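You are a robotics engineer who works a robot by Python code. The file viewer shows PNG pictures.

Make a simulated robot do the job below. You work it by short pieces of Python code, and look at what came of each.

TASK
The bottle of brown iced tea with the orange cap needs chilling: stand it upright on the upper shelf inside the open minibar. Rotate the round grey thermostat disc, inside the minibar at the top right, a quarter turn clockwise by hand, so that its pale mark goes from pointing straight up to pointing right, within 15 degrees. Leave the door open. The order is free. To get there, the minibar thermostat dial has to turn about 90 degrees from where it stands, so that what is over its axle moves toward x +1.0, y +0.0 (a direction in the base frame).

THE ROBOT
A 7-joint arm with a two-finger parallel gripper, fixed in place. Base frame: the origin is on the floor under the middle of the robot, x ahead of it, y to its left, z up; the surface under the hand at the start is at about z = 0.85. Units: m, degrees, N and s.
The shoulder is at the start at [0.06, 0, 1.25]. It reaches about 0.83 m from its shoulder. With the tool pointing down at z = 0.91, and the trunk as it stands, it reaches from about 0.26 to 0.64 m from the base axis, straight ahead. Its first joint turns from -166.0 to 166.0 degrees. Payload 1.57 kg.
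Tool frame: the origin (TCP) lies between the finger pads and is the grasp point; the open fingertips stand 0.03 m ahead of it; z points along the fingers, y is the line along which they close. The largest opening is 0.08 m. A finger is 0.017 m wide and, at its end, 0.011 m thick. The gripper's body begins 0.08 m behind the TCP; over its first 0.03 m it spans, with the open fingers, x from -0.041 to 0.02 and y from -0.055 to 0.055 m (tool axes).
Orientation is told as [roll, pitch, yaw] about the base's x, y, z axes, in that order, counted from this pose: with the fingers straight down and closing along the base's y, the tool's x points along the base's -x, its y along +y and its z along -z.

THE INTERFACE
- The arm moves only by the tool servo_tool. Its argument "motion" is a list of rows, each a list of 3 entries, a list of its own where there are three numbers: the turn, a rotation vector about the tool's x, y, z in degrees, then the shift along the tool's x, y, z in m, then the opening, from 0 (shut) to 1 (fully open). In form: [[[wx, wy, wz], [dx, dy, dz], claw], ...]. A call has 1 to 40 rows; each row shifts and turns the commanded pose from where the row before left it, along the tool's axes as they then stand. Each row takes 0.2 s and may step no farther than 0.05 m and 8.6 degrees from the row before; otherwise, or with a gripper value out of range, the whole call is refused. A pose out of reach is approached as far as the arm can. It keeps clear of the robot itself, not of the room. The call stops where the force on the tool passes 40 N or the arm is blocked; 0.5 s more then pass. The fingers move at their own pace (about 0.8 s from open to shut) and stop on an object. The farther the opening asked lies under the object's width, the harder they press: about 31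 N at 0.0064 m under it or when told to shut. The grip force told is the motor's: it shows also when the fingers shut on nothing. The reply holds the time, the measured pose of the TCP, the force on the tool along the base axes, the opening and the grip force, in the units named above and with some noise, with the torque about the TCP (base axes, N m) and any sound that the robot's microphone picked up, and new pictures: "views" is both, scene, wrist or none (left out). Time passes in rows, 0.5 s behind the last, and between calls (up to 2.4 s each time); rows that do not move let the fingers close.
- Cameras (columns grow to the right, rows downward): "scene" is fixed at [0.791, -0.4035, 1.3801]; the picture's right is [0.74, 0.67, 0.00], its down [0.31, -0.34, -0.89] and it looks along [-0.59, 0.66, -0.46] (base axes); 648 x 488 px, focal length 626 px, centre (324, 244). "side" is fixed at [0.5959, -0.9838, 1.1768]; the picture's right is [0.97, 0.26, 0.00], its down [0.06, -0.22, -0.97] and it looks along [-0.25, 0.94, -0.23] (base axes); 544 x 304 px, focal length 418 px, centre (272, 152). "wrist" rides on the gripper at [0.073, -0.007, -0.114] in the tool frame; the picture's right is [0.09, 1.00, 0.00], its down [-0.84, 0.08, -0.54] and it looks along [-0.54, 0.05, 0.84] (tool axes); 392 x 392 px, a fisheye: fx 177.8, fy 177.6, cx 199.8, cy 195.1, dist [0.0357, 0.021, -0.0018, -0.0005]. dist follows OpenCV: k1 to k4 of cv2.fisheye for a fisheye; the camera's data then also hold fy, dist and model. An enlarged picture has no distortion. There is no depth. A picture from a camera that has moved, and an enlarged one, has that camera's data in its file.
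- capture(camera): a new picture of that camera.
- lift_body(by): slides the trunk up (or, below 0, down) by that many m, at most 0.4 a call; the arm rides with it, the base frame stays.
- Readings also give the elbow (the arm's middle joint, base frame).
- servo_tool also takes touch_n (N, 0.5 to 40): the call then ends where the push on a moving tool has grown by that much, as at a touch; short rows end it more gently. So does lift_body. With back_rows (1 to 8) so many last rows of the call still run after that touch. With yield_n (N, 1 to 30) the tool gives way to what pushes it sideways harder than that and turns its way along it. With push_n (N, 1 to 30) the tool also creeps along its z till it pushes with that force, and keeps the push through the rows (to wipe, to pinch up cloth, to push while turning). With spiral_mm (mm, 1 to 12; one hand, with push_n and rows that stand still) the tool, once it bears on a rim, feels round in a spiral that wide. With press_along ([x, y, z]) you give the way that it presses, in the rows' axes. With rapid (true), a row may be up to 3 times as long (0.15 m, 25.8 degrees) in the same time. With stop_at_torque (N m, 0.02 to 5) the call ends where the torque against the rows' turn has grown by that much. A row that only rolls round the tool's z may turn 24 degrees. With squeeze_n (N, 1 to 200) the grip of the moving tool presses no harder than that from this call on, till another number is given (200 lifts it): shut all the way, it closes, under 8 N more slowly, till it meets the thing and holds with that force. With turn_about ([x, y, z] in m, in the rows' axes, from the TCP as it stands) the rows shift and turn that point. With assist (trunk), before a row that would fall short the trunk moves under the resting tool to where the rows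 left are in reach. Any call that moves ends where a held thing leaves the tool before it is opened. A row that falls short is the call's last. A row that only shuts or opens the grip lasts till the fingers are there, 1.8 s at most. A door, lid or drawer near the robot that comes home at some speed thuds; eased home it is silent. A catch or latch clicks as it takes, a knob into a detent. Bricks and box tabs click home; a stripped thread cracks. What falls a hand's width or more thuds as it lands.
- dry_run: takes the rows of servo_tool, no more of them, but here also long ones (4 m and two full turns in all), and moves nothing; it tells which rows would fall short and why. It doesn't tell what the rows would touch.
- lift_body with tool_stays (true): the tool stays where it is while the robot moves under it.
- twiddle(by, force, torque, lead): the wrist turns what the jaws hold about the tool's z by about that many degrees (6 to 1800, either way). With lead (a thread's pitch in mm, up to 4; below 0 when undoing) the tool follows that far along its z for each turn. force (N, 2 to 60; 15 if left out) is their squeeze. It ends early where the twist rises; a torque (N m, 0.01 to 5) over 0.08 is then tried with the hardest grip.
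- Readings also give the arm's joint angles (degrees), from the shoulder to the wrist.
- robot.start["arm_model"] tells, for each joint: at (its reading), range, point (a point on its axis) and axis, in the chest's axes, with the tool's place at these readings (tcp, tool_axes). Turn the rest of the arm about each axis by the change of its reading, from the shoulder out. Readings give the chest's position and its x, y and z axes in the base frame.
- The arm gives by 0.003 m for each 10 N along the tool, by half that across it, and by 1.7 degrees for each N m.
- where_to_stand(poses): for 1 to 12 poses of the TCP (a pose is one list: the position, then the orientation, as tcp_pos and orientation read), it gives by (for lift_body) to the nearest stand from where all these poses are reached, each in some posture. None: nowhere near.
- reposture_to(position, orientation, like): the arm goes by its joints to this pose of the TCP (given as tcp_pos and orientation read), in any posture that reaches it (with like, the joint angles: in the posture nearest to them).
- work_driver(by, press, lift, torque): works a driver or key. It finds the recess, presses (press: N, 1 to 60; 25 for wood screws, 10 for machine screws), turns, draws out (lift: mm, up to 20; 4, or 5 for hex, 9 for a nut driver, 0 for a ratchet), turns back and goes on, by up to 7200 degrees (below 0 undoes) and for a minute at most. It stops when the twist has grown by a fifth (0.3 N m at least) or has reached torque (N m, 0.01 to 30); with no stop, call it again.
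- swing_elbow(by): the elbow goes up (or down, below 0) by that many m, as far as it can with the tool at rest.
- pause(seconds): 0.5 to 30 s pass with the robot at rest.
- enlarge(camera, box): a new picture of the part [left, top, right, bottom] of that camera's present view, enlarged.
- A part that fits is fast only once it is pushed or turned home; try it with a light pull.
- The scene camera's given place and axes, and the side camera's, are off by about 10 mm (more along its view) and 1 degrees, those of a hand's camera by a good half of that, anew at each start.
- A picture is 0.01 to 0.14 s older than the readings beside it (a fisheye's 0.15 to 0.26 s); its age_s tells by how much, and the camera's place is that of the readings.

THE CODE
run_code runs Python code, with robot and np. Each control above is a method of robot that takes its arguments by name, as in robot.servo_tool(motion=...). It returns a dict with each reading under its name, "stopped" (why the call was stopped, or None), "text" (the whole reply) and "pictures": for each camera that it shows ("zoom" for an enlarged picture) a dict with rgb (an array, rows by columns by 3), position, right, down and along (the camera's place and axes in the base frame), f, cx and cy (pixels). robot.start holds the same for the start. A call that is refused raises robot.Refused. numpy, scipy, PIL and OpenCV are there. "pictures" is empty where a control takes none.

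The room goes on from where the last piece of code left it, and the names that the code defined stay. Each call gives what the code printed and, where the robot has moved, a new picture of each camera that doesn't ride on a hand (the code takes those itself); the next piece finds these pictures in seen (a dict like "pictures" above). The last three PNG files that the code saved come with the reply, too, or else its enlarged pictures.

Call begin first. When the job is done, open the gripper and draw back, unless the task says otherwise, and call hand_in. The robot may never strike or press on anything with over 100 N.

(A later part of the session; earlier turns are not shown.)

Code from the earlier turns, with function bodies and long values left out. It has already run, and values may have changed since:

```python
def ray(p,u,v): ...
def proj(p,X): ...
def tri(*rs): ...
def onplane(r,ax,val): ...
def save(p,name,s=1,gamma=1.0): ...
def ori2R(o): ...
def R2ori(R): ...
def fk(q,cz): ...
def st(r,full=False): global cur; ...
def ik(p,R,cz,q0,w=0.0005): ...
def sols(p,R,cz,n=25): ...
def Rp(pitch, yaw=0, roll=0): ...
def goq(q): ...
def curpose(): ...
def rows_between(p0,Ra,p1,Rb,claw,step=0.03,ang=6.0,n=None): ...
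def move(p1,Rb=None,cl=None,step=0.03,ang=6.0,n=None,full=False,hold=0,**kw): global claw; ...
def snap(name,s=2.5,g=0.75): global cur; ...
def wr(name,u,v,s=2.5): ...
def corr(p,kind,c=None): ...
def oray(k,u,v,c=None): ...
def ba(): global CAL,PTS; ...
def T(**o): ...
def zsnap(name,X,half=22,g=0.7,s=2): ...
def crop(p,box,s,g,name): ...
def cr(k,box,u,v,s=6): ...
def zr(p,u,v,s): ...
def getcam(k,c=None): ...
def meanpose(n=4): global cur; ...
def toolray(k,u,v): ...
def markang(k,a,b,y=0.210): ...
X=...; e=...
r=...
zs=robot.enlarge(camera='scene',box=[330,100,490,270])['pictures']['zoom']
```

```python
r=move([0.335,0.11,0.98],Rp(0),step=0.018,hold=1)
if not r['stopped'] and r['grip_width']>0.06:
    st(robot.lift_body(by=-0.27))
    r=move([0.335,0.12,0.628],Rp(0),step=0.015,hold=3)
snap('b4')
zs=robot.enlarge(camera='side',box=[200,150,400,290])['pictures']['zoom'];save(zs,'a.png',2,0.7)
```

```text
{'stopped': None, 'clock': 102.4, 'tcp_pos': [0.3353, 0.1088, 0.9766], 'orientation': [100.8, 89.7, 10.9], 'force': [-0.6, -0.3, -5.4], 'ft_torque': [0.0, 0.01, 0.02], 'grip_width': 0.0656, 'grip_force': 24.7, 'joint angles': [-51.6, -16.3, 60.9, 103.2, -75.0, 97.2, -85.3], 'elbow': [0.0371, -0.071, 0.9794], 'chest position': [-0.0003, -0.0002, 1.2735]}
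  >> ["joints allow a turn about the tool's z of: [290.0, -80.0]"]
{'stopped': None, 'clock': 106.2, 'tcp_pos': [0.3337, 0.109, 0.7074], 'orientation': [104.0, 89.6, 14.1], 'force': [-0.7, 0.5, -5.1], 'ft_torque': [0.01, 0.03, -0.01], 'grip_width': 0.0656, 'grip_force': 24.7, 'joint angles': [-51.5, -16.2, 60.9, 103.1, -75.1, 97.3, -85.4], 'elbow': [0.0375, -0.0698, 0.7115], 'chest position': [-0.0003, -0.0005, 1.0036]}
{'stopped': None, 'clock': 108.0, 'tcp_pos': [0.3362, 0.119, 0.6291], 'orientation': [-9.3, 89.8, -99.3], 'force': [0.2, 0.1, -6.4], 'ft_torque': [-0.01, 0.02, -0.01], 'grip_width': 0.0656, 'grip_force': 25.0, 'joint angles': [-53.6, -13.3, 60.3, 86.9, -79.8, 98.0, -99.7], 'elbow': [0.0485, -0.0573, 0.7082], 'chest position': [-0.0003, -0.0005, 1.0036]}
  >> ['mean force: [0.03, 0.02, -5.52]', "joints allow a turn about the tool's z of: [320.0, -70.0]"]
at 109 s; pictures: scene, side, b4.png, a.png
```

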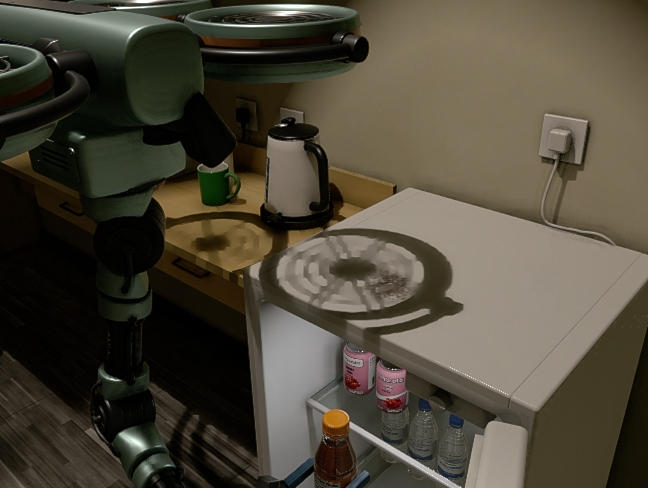

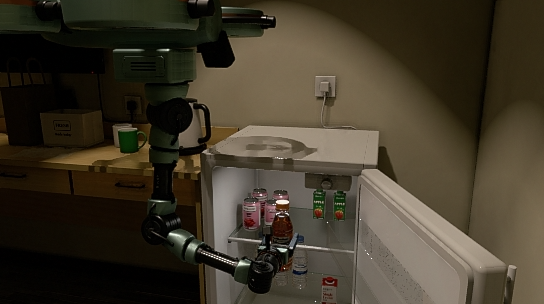

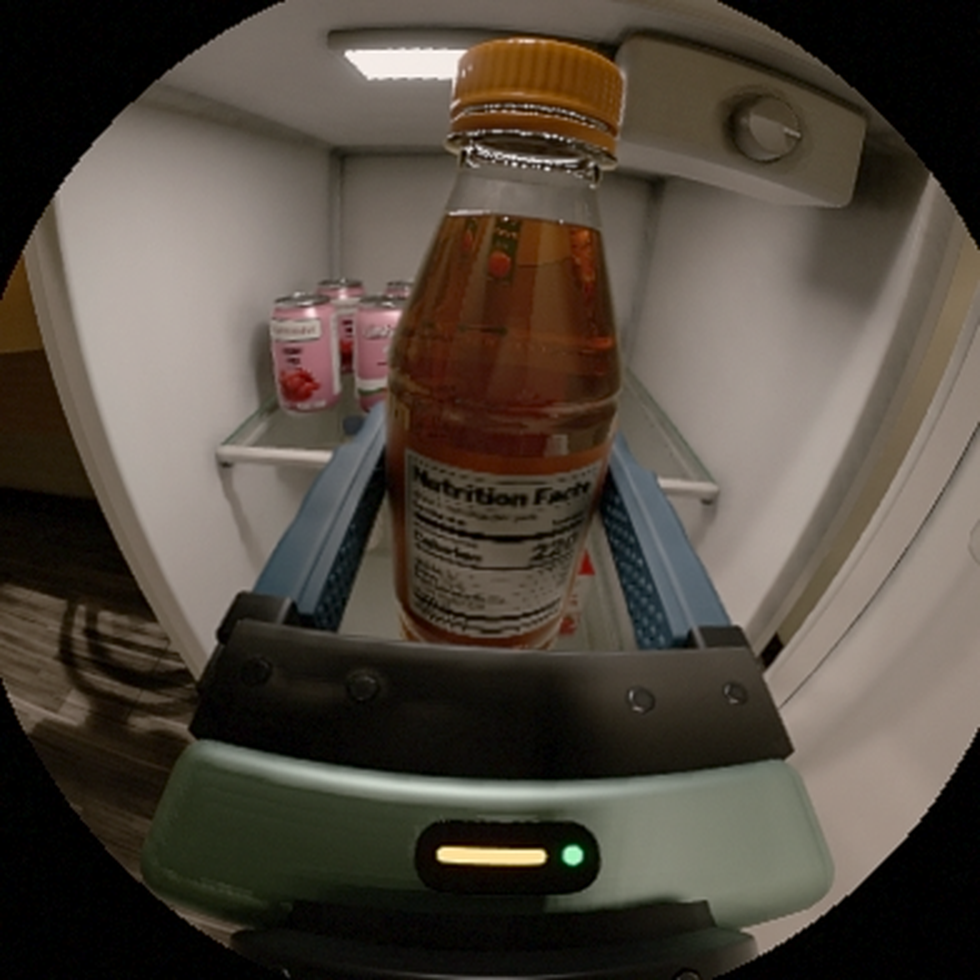

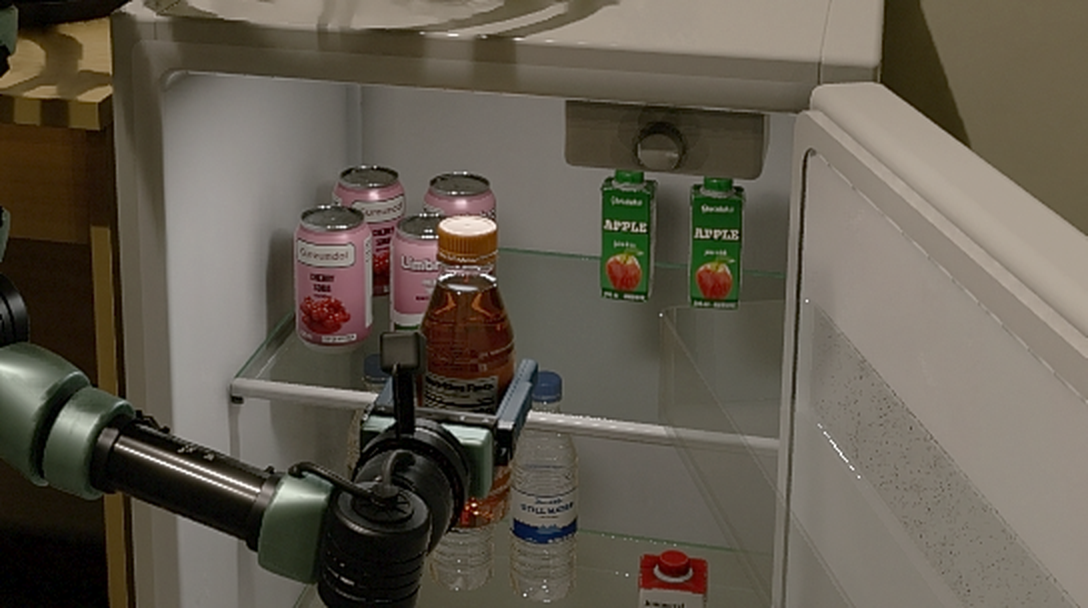

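```python
print('trimL',T(v5=(226,510),Z3=(48,257),Z1=(128,181),b4=(219,452),d9_full=(157,571),d1_full=(166,558)))
print('trimR',T(v7=(749,510),b4=(717,490),d1_full=(570,599)))
r=move([0.345,0.16,0.638],Rp(0),step=0.015)
r=move([0.345,0.29,0.638],Rp(0),step=0.005,touch_n=4)
snap('b5')
zs=robot.enlarge(camera='scene',box=[250,300,530,488])['pictures']['zoom'];save(zs,'a.png',1.5,0.7)
```

```text
trimL (array([0.0939, 0.3148, 0.5111]), [0.0009, 0.002, 0.0024, 0.0016, 0.0013, 0.001])
trimR (array([0.5487, 0.318 , 0.5097]), [0.0005, 0.0007, 0.0005])
{'stopped': None, 'clock': 109.5, 'tcp_pos': [0.3452, 0.1612, 0.6382], 'orientation': [-110.4, 89.6, 159.4], 'force': [0.3, 0.2, -5.5], 'ft_torque': [0.0, 0.02, 0.02], 'grip_width': 0.0656, 'grip_force': 24.7, 'joint angles': [-53.8, -12.6, 54.1, 89.5, -79.6, 90.8, -97.4], 'elbow': [0.0538, -0.0518, 0.7075], 'chest position': [-0.0003, -0.0005, 1.0036]}
  >> ["joints allow a turn about the tool's z of: [270.0, -70.0]"]
{'stopped': None, 'clock': 115.1, 'tcp_pos': [0.344, 0.2899, 0.6358], 'orientation': [-26.1, 89.7, -115.8], 'force': [0.1, 0.1, -4.7], 'ft_torque': [-0.01, 0.01, 0.02], 'grip_width': 0.0656, 'grip_force': 24.5, 'joint angles': [-58.2, -8.1, 39.1, 89.4, -82.8, 71.5, -97.0], 'elbow': [0.0658, -0.0268, 0.7041], 'chest position': [-0.0003, -0.0004, 1.0036]}
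  >> ["joints allow a turn about the tool's z of: [270.0, -70.0]"]
at 116 s; pictures: scene, side, b5.png, a.png
```

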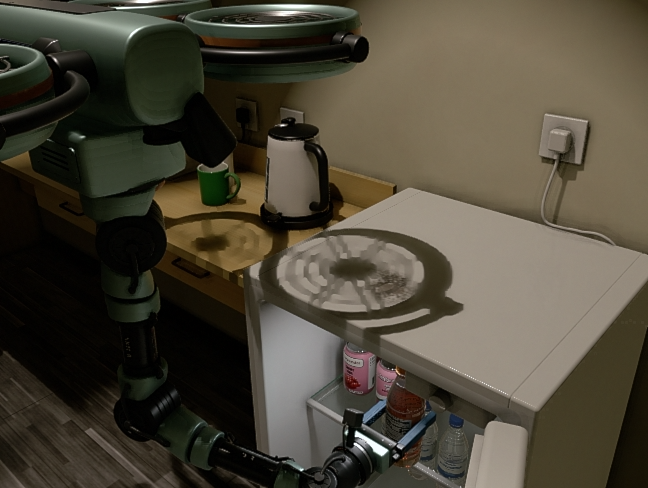

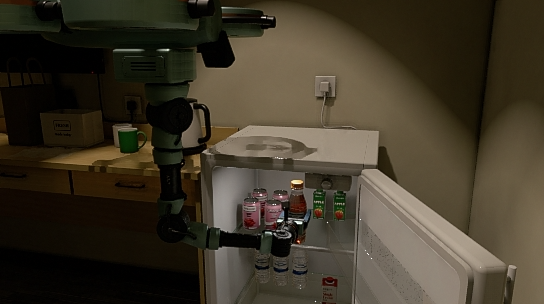

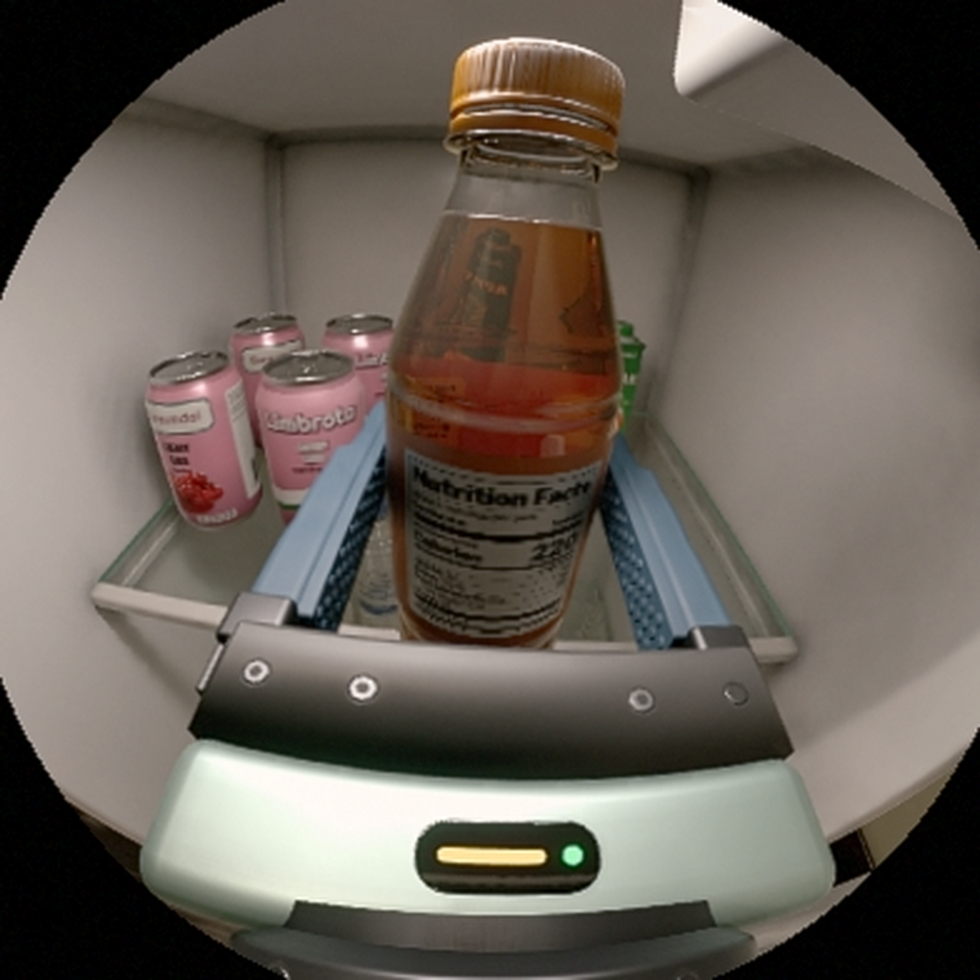

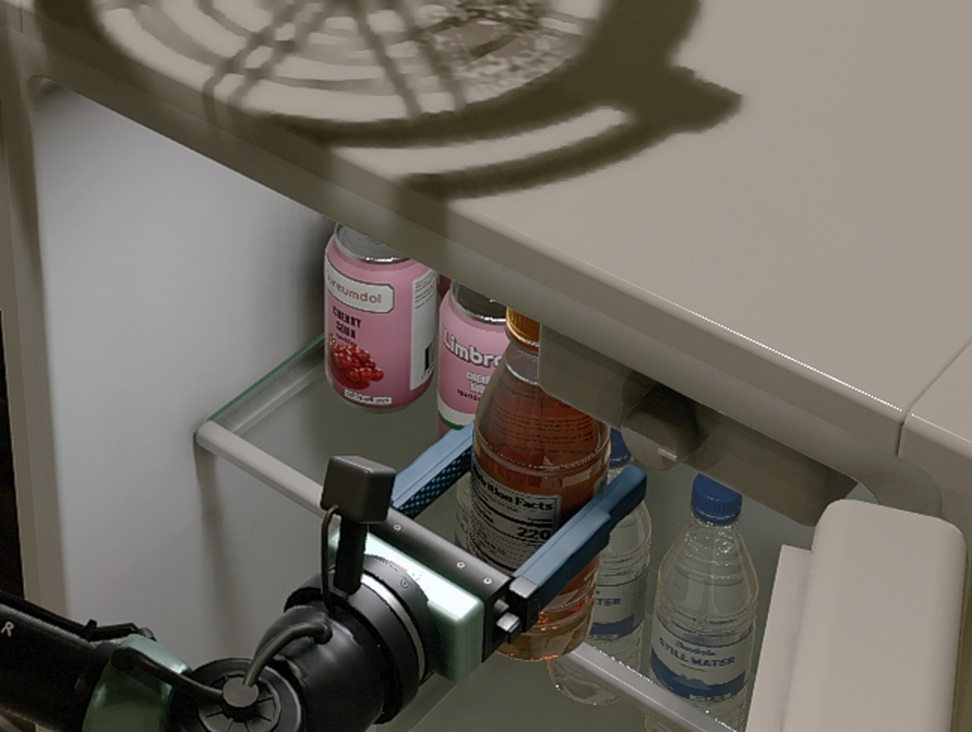

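```python
r=move([0.348,0.41,0.63],Rp(0),step=0.005,touch_n=4)
if not r['stopped']:
    r=move([0.348,0.41,0.615],Rp(0),step=0.004,touch_n=3)
    if not r['stopped']:
        r=robot.servo_tool(motion=[[[0,0,0],[-0.001,0,0],0.0]]*22,touch_n=3.5);st(r)
r=robot.pause(seconds=1);st(r)
snap('b6')
zs=robot.enlarge(camera='side',box=[240,165,360,265])['pictures']['zoom'];save(zs,'a.png',2,0.7)
```

```text
{'stopped': None, 'clock': 121.1, 'tcp_pos': [0.3502, 0.4118, 0.632], 'orientation': [100.7, 89.6, 10.8], 'force': [0.4, -0.4, -5.2], 'ft_torque': [-0.01, -0.01, 0.02], 'grip_width': 0.0656, 'grip_force': 24.9, 'joint angles': [-61.6, 5.2, 32.0, 76.8, -87.7, 60.5, -100.4], 'elbow': [0.0967, 0.038, 0.7084], 'chest position': [-0.0003, -0.0003, 1.0036]}
  >> ["joints allow a turn about the tool's z of: [270.0, -70.0]"]
{'stopped': None, 'clock': 122.4, 'tcp_pos': [0.348, 0.4087, 0.6153], 'orientation': [110.0, 89.7, 20.2], 'force': [-0.3, 0.3, -5.3], 'ft_torque': [-0.01, 0.02, 0.02], 'grip_width': 0.0656, 'grip_force': 24.5, 'joint angles': [-61.2, 5.3, 32.0, 73.4, -85.9, 61.0, -104.2], 'elbow': [0.0996, 0.0406, 0.7079], 'chest position': [-0.0003, -0.0003, 1.0036]}
  >> ["joints allow a turn about the tool's z of: [270.0, -70.0]"]
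{'stopped': "stopped in row 13: the force on the tool changed by as much as was asked; the commanded pose now lies on the row's line, as far along as the tool got", 'clock': 125.4, 'tcp_pos': [0.3476, 0.4088, 0.6064], 'orientation': [103.9, 89.7, 14.0], 'force': [-0.6, 0.6, -3.7], 'ft_torque': [0.03, -0.05, 0.01], 'grip_width': 0.0656, 'grip_force': 23.8, 'joint angles': [-60.6, 6.3, 32.0, 70.5, -85.5, 61.6, -106.6], 'elbow': [0.1023, 0.0422, 0.7095], 'chest position': [-0.0004, -0.0004, 1.0036]}
{'stopped': None, 'clock': 126.4, 'tcp_pos': [0.3477, 0.4088, 0.6064], 'orientation': [104.1, 89.7, 14.3], 'force': [0.5, -0.6, -5.1], 'ft_torque': [0.04, -0.02, 0.01], 'grip_width': 0.0656, 'grip_force': 25.1, 'joint angles': [-60.6, 6.3, 32.0, 70.5, -85.5, 61.6, -106.5], 'elbow': [0.1023, 0.0422, 0.7095], 'chest position': [-0.0003, -0.0004, 1.0036]}
at 127 s; pictures: scene, side, b6.png, a.png
```

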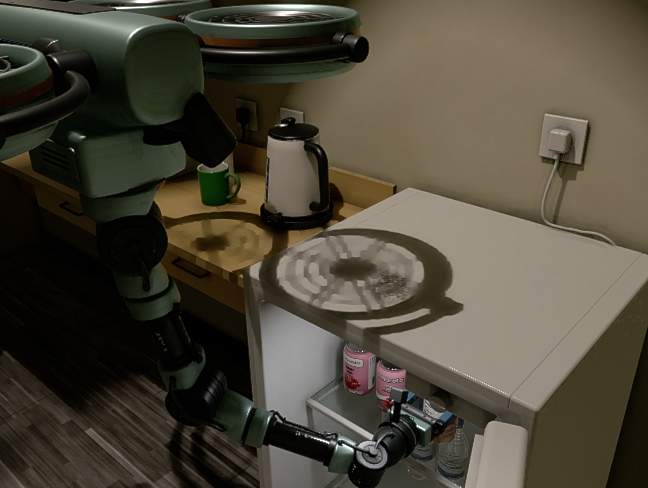

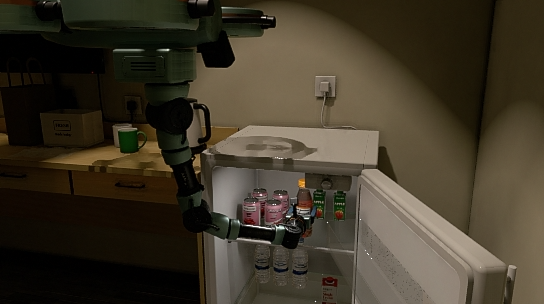

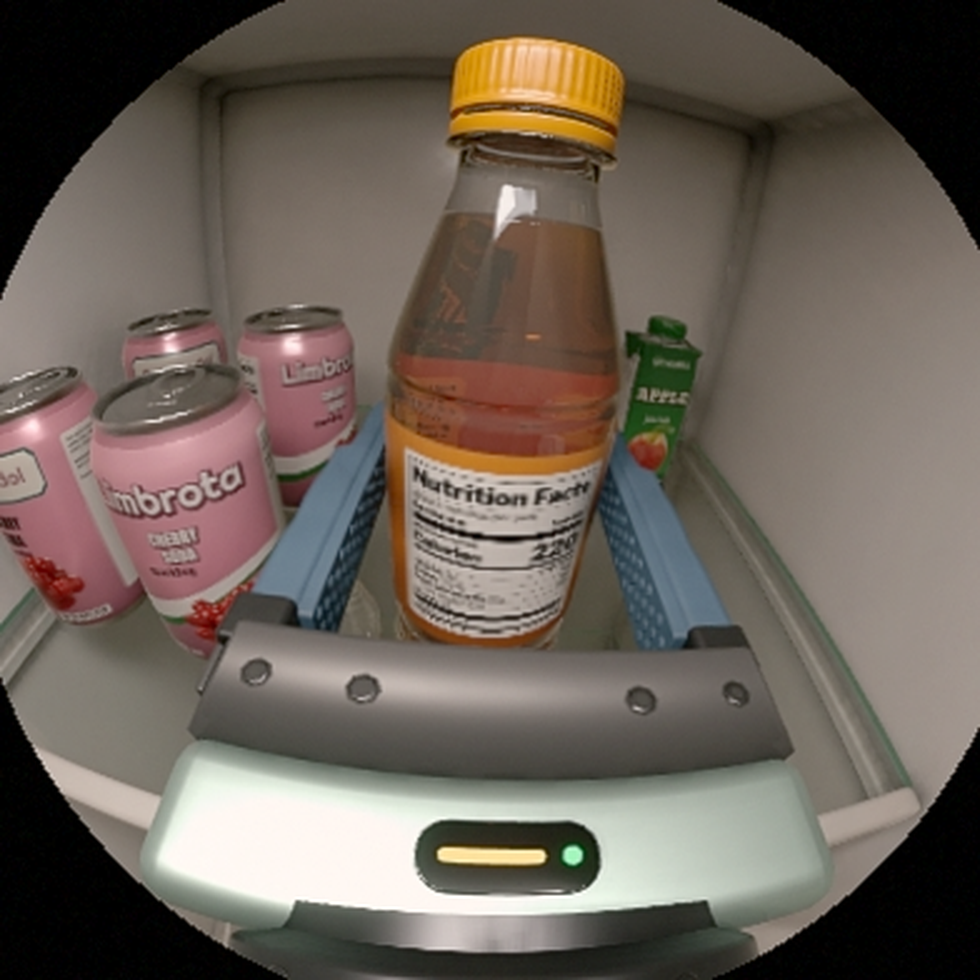

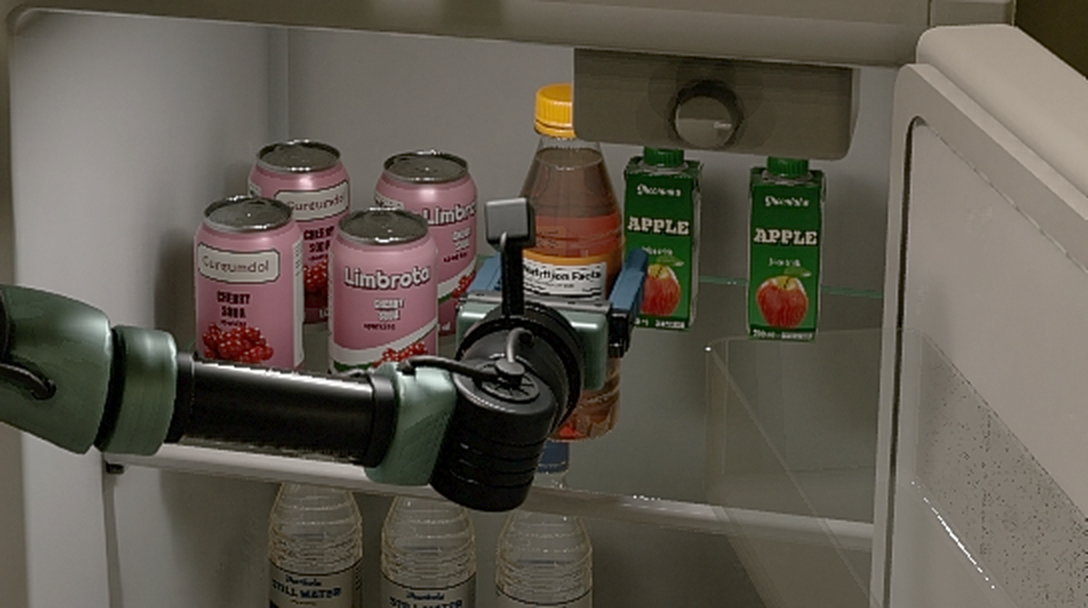

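```python
for i in range(6):
    r=robot.servo_tool(motion=[[[0,0,0],[-0.0006,0,0],0.0]]+[[[0,0,0],[0,0,0],0.0]]*4);cur=r
    print(r['tcp_pos'],r['mean force'],r['ft_torque'])
    if r['mean force'][2]>-1.0: break
```

```text
[0.3472, 0.4084, 0.6064] [0.57, 0.66, -2.6] [-0.03, -0.08, 0.01]
[0.3472, 0.4084, 0.6064] [0.8, 0.52, -0.31] [-0.01, -0.04, -0.03]
at 129 s; pictures: scene, side
```

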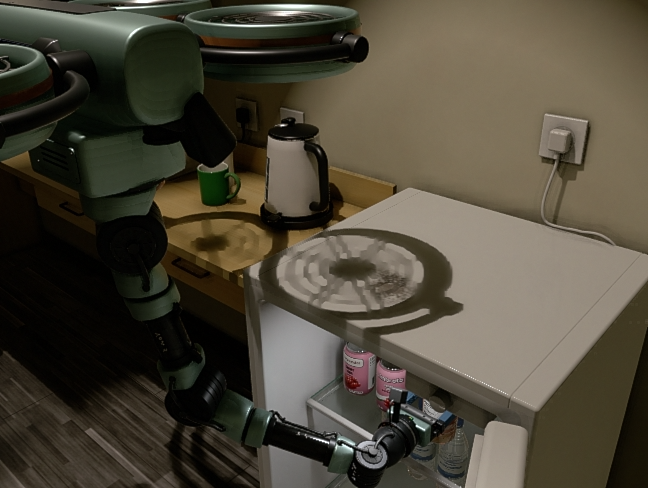

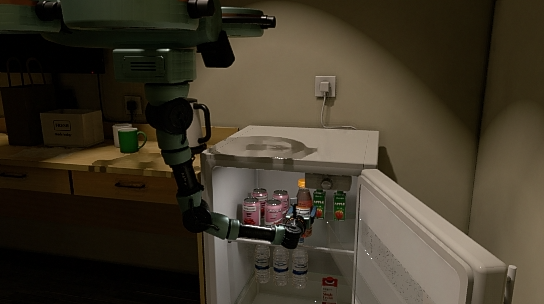

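```python
claw=1.0
r=robot.servo_tool(motion=[[[0,0,0],[0,0,0],c] for c in (0.8,0.86,0.92,1.0,1.0,1.0)]);st(r)
snap('b7')
if cur['grip_width']>0.077:
    r=robot.servo_tool(motion=[[[0,0,0],[0,0,-0.005],1.0]]*20,touch_n=3);st(r)
snap('b8')
```

```text
{'stopped': None, 'clock': 131.3, 'tcp_pos': [0.3472, 0.4088, 0.606], 'orientation': [120.8, 89.5, 31.0], 'force': [-0.2, 0.5, -0.5], 'ft_torque': [0.0, 0.01, -0.01], 'grip_width': 0.08, 'grip_force': 0.1, 'joint angles': [-60.5, 6.3, 32.0, 70.2, -85.2, 61.7, -107.0], 'elbow': [0.1036, 0.0444, 0.7089], 'chest position': [-0.0005, -0.0006, 1.0036]}
{'stopped': None, 'clock': 136.4, 'tcp_pos': [0.348, 0.3082, 0.6044], 'orientation': [32.4, 89.9, -57.4], 'force': [0.2, -0.4, -0.2], 'ft_torque': [-0.01, 0.0, 0.01], 'grip_width': 0.08, 'grip_force': 0.0, 'joint angles': [-54.3, -3.7, 35.4, 79.7, -83.6, 72.3, -103.9], 'elbow': [0.0751, -0.0063, 0.7021], 'chest position': [-0.0005, -0.0006, 1.0036]}
at 137 s; pictures: scene, side, b7.png, b8.png
```

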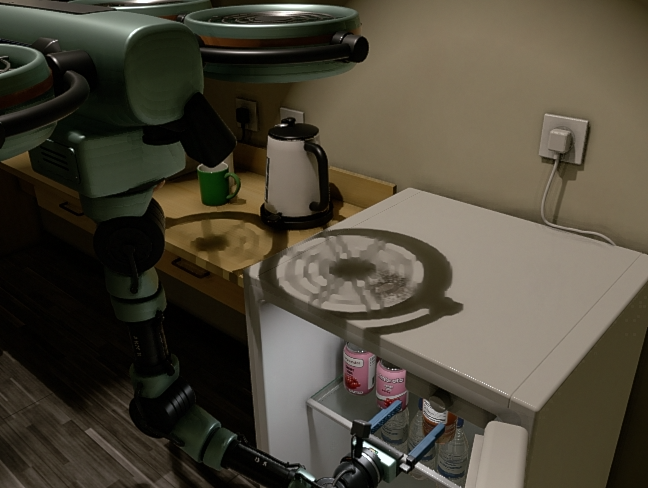

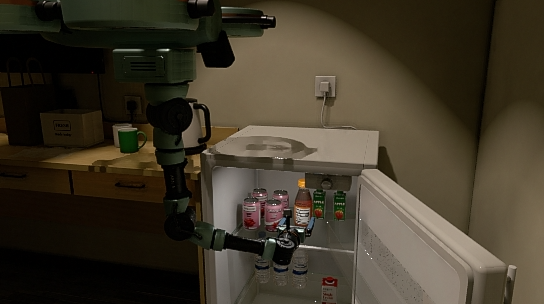

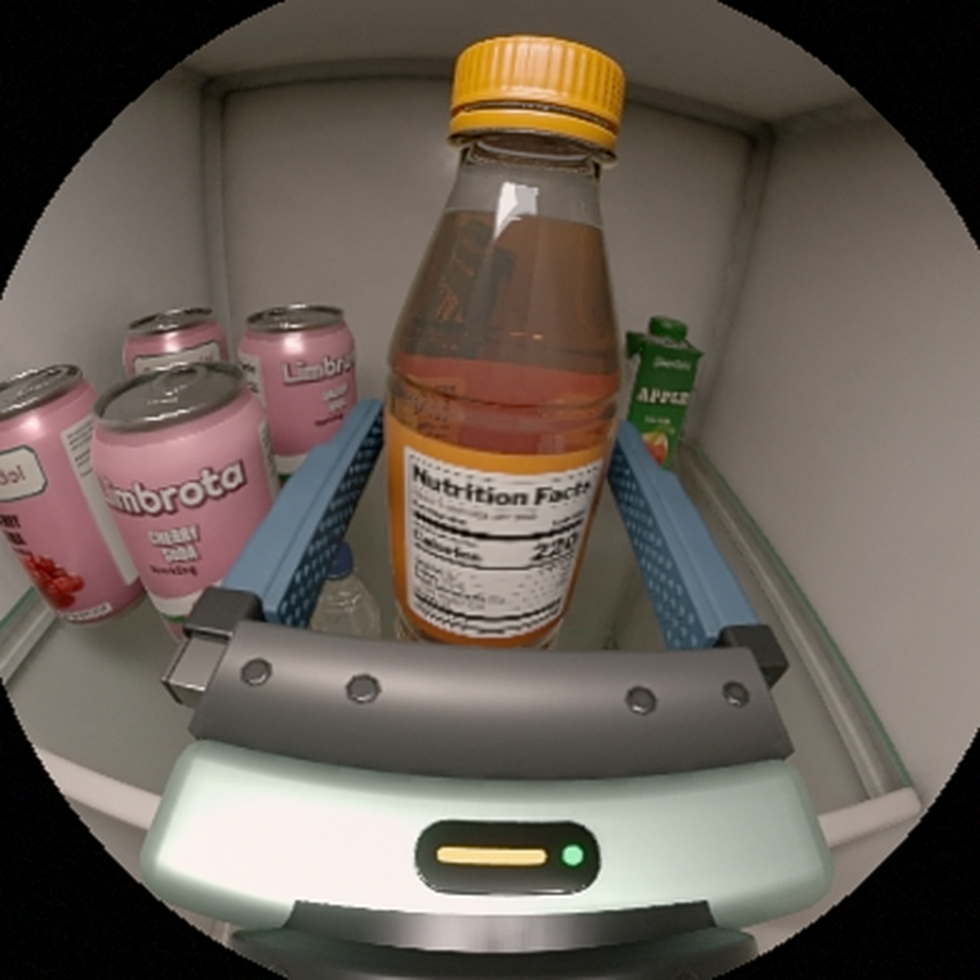

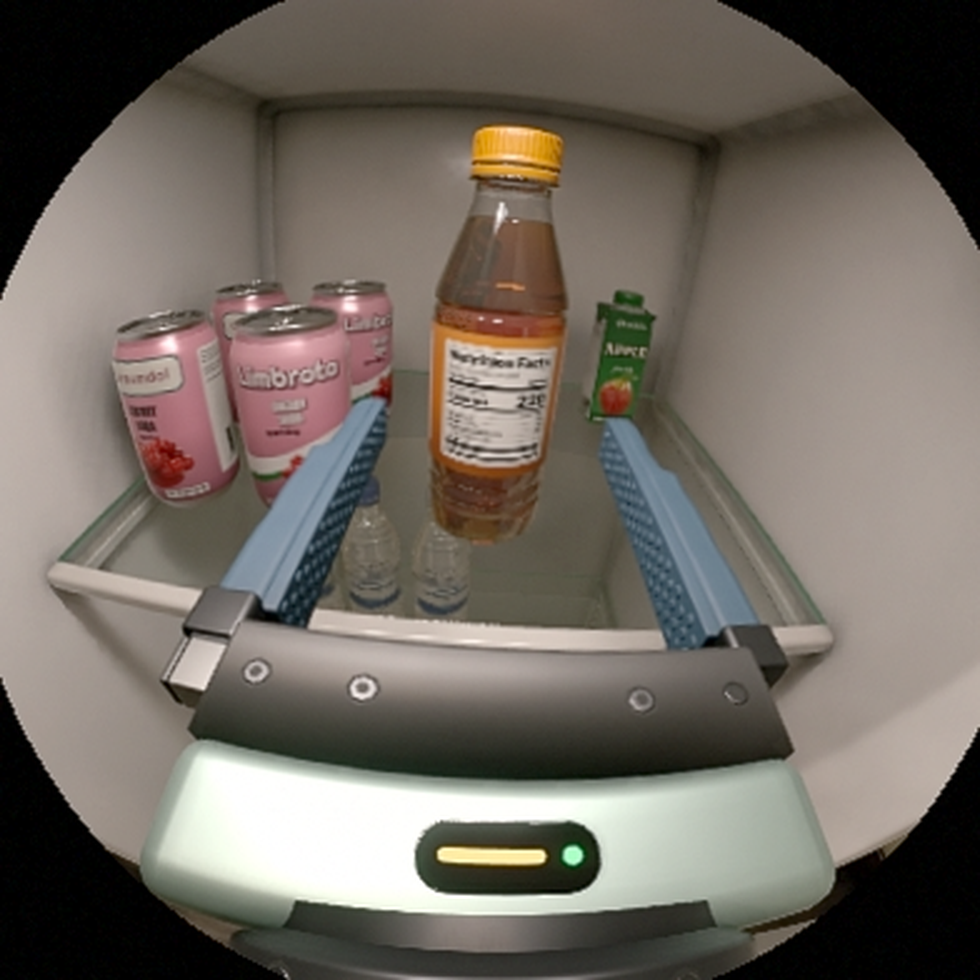

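```python
r=move([0.33,0.10,0.63],Rp(0),step=0.02)
r=move([0.30,0.07,0.71],Rp(0),step=0.02,hold=1)
snap('f1')
st(robot.lift_body(by=0.3))
robot.pause(seconds=2)
f1=robot.enlarge(camera='side',box=[200,150,400,300])['pictures']['zoom'];save(f1,'a.png',2,0.7)
f2=robot.enlarge(camera='side',box=[290,160,370,230])['pictures']['zoom'];save(f2,'b.png',2,0.7)
```

```text
{'stopped': None, 'clock': 139.5, 'tcp_pos': [0.3283, 0.0993, 0.6292], 'orientation': [19.7, 89.9, -70.2], 'force': [0.2, 0.1, -0.4], 'ft_torque': [-0.05, 0.01, 0.0], 'grip_width': 0.08, 'grip_force': 0.0, 'joint angles': [-48.2, -12.4, 59.9, 86.9, -81.4, 102.8, -99.5], 'elbow': [0.0485, -0.0558, 0.7091], 'chest position': [-0.0005, -0.0006, 1.0033]}
  >> ["joints allow a turn about the tool's z of: [320.0, -70.0]"]
{'stopped': None, 'clock': 141.0, 'tcp_pos': [0.303, 0.072, 0.7119], 'orientation': [-92.6, 89.6, 177.5], 'force': [-0.9, -0.3, 0.0], 'ft_torque': [0.04, -0.01, 0.0], 'grip_width': 0.08, 'grip_force': 0.1, 'joint angles': [-44.9, -22.0, 58.8, 106.0, -70.5, 100.7, -85.6], 'elbow': [0.0089, -0.0857, 0.7189], 'chest position': [-0.0005, -0.0006, 1.0034]}
  >> ["joints allow a turn about the tool's z of: [290.0, -90.0]"]
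{'stopped': None, 'clock': 145.8, 'tcp_pos': [0.3029, 0.0732, 1.0112], 'orientation': [-108.0, 89.7, 162.1], 'force': [-0.3, -0.5, 0.1], 'ft_torque': [-0.02, -0.03, 0.02], 'grip_width': 0.08, 'grip_force': 0.1, 'joint angles': [-45.0, -22.2, 58.7, 105.8, -70.4, 100.6, -86.0], 'elbow': [0.0109, -0.0906, 1.0202], 'chest position': [-0.0007, -0.0007, 1.3037]}
at 148 s; pictures: scene, side, f1.png, a.png, b.png
```

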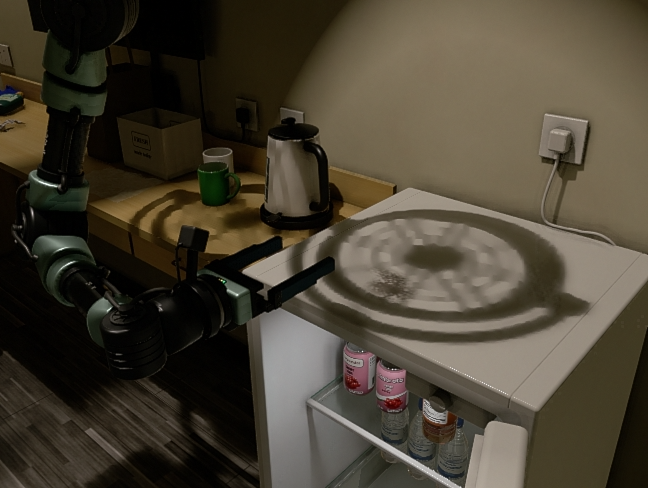

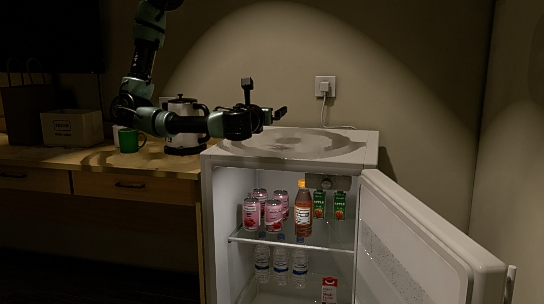

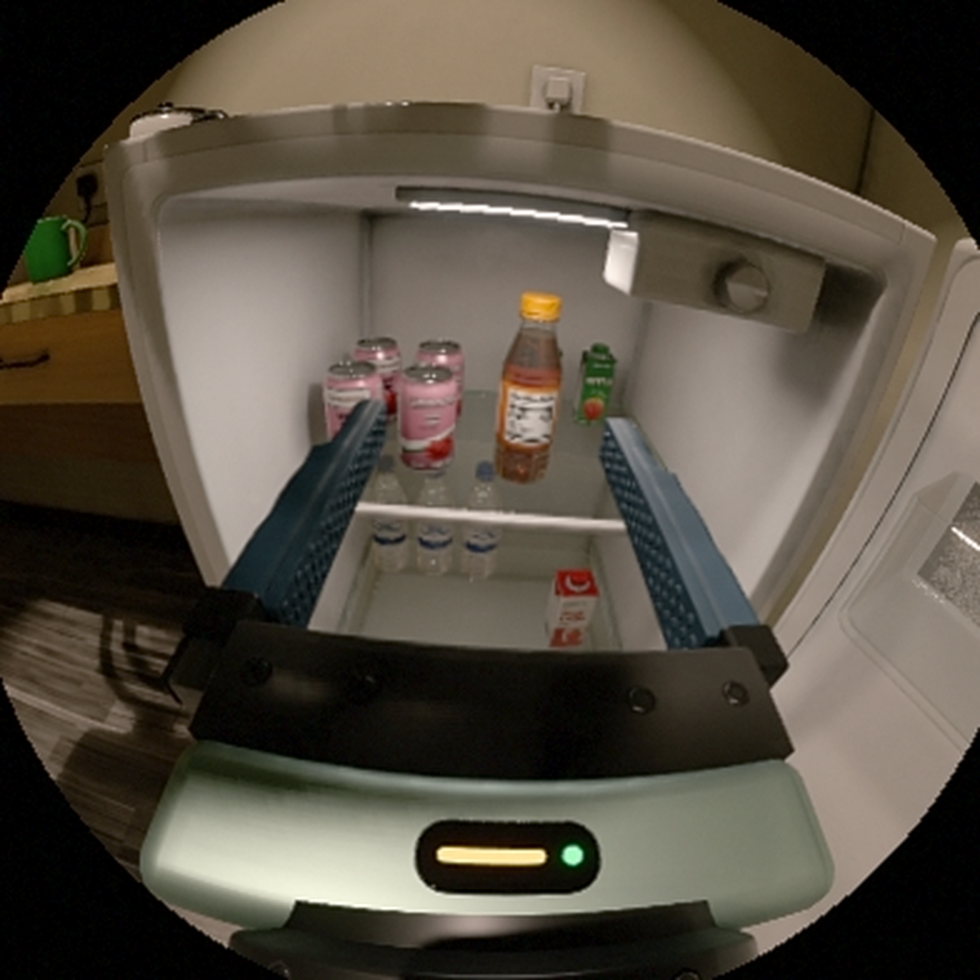

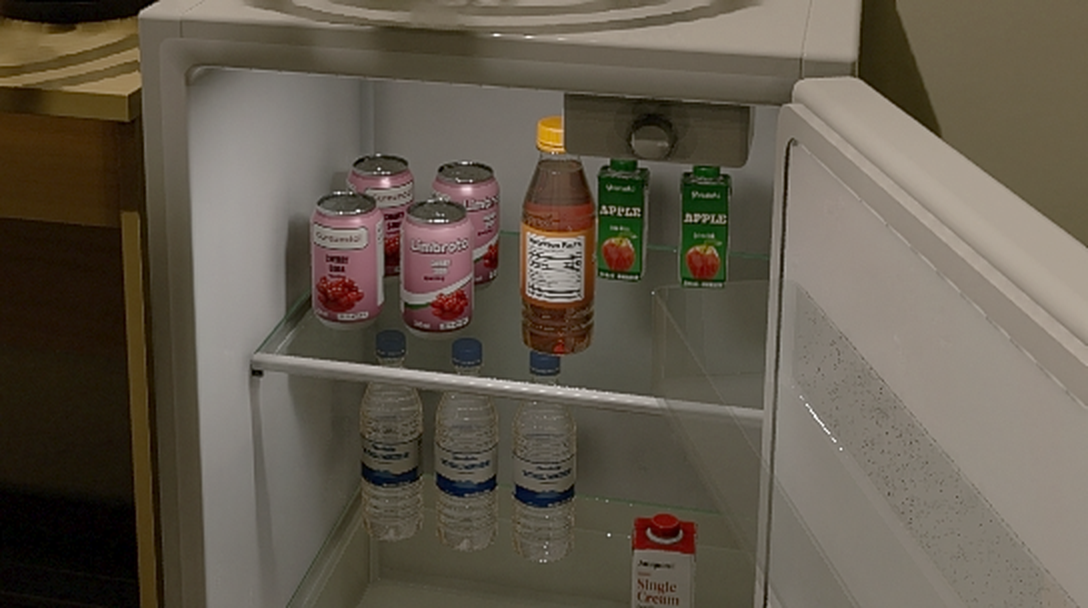

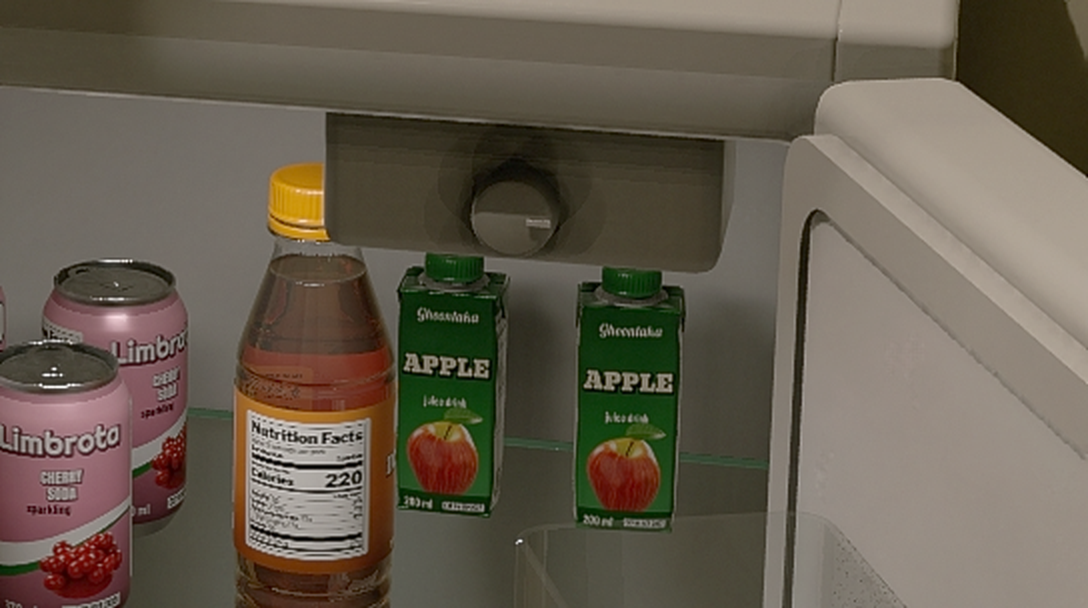

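Request:
hand_in()

```text
Handed in.
```

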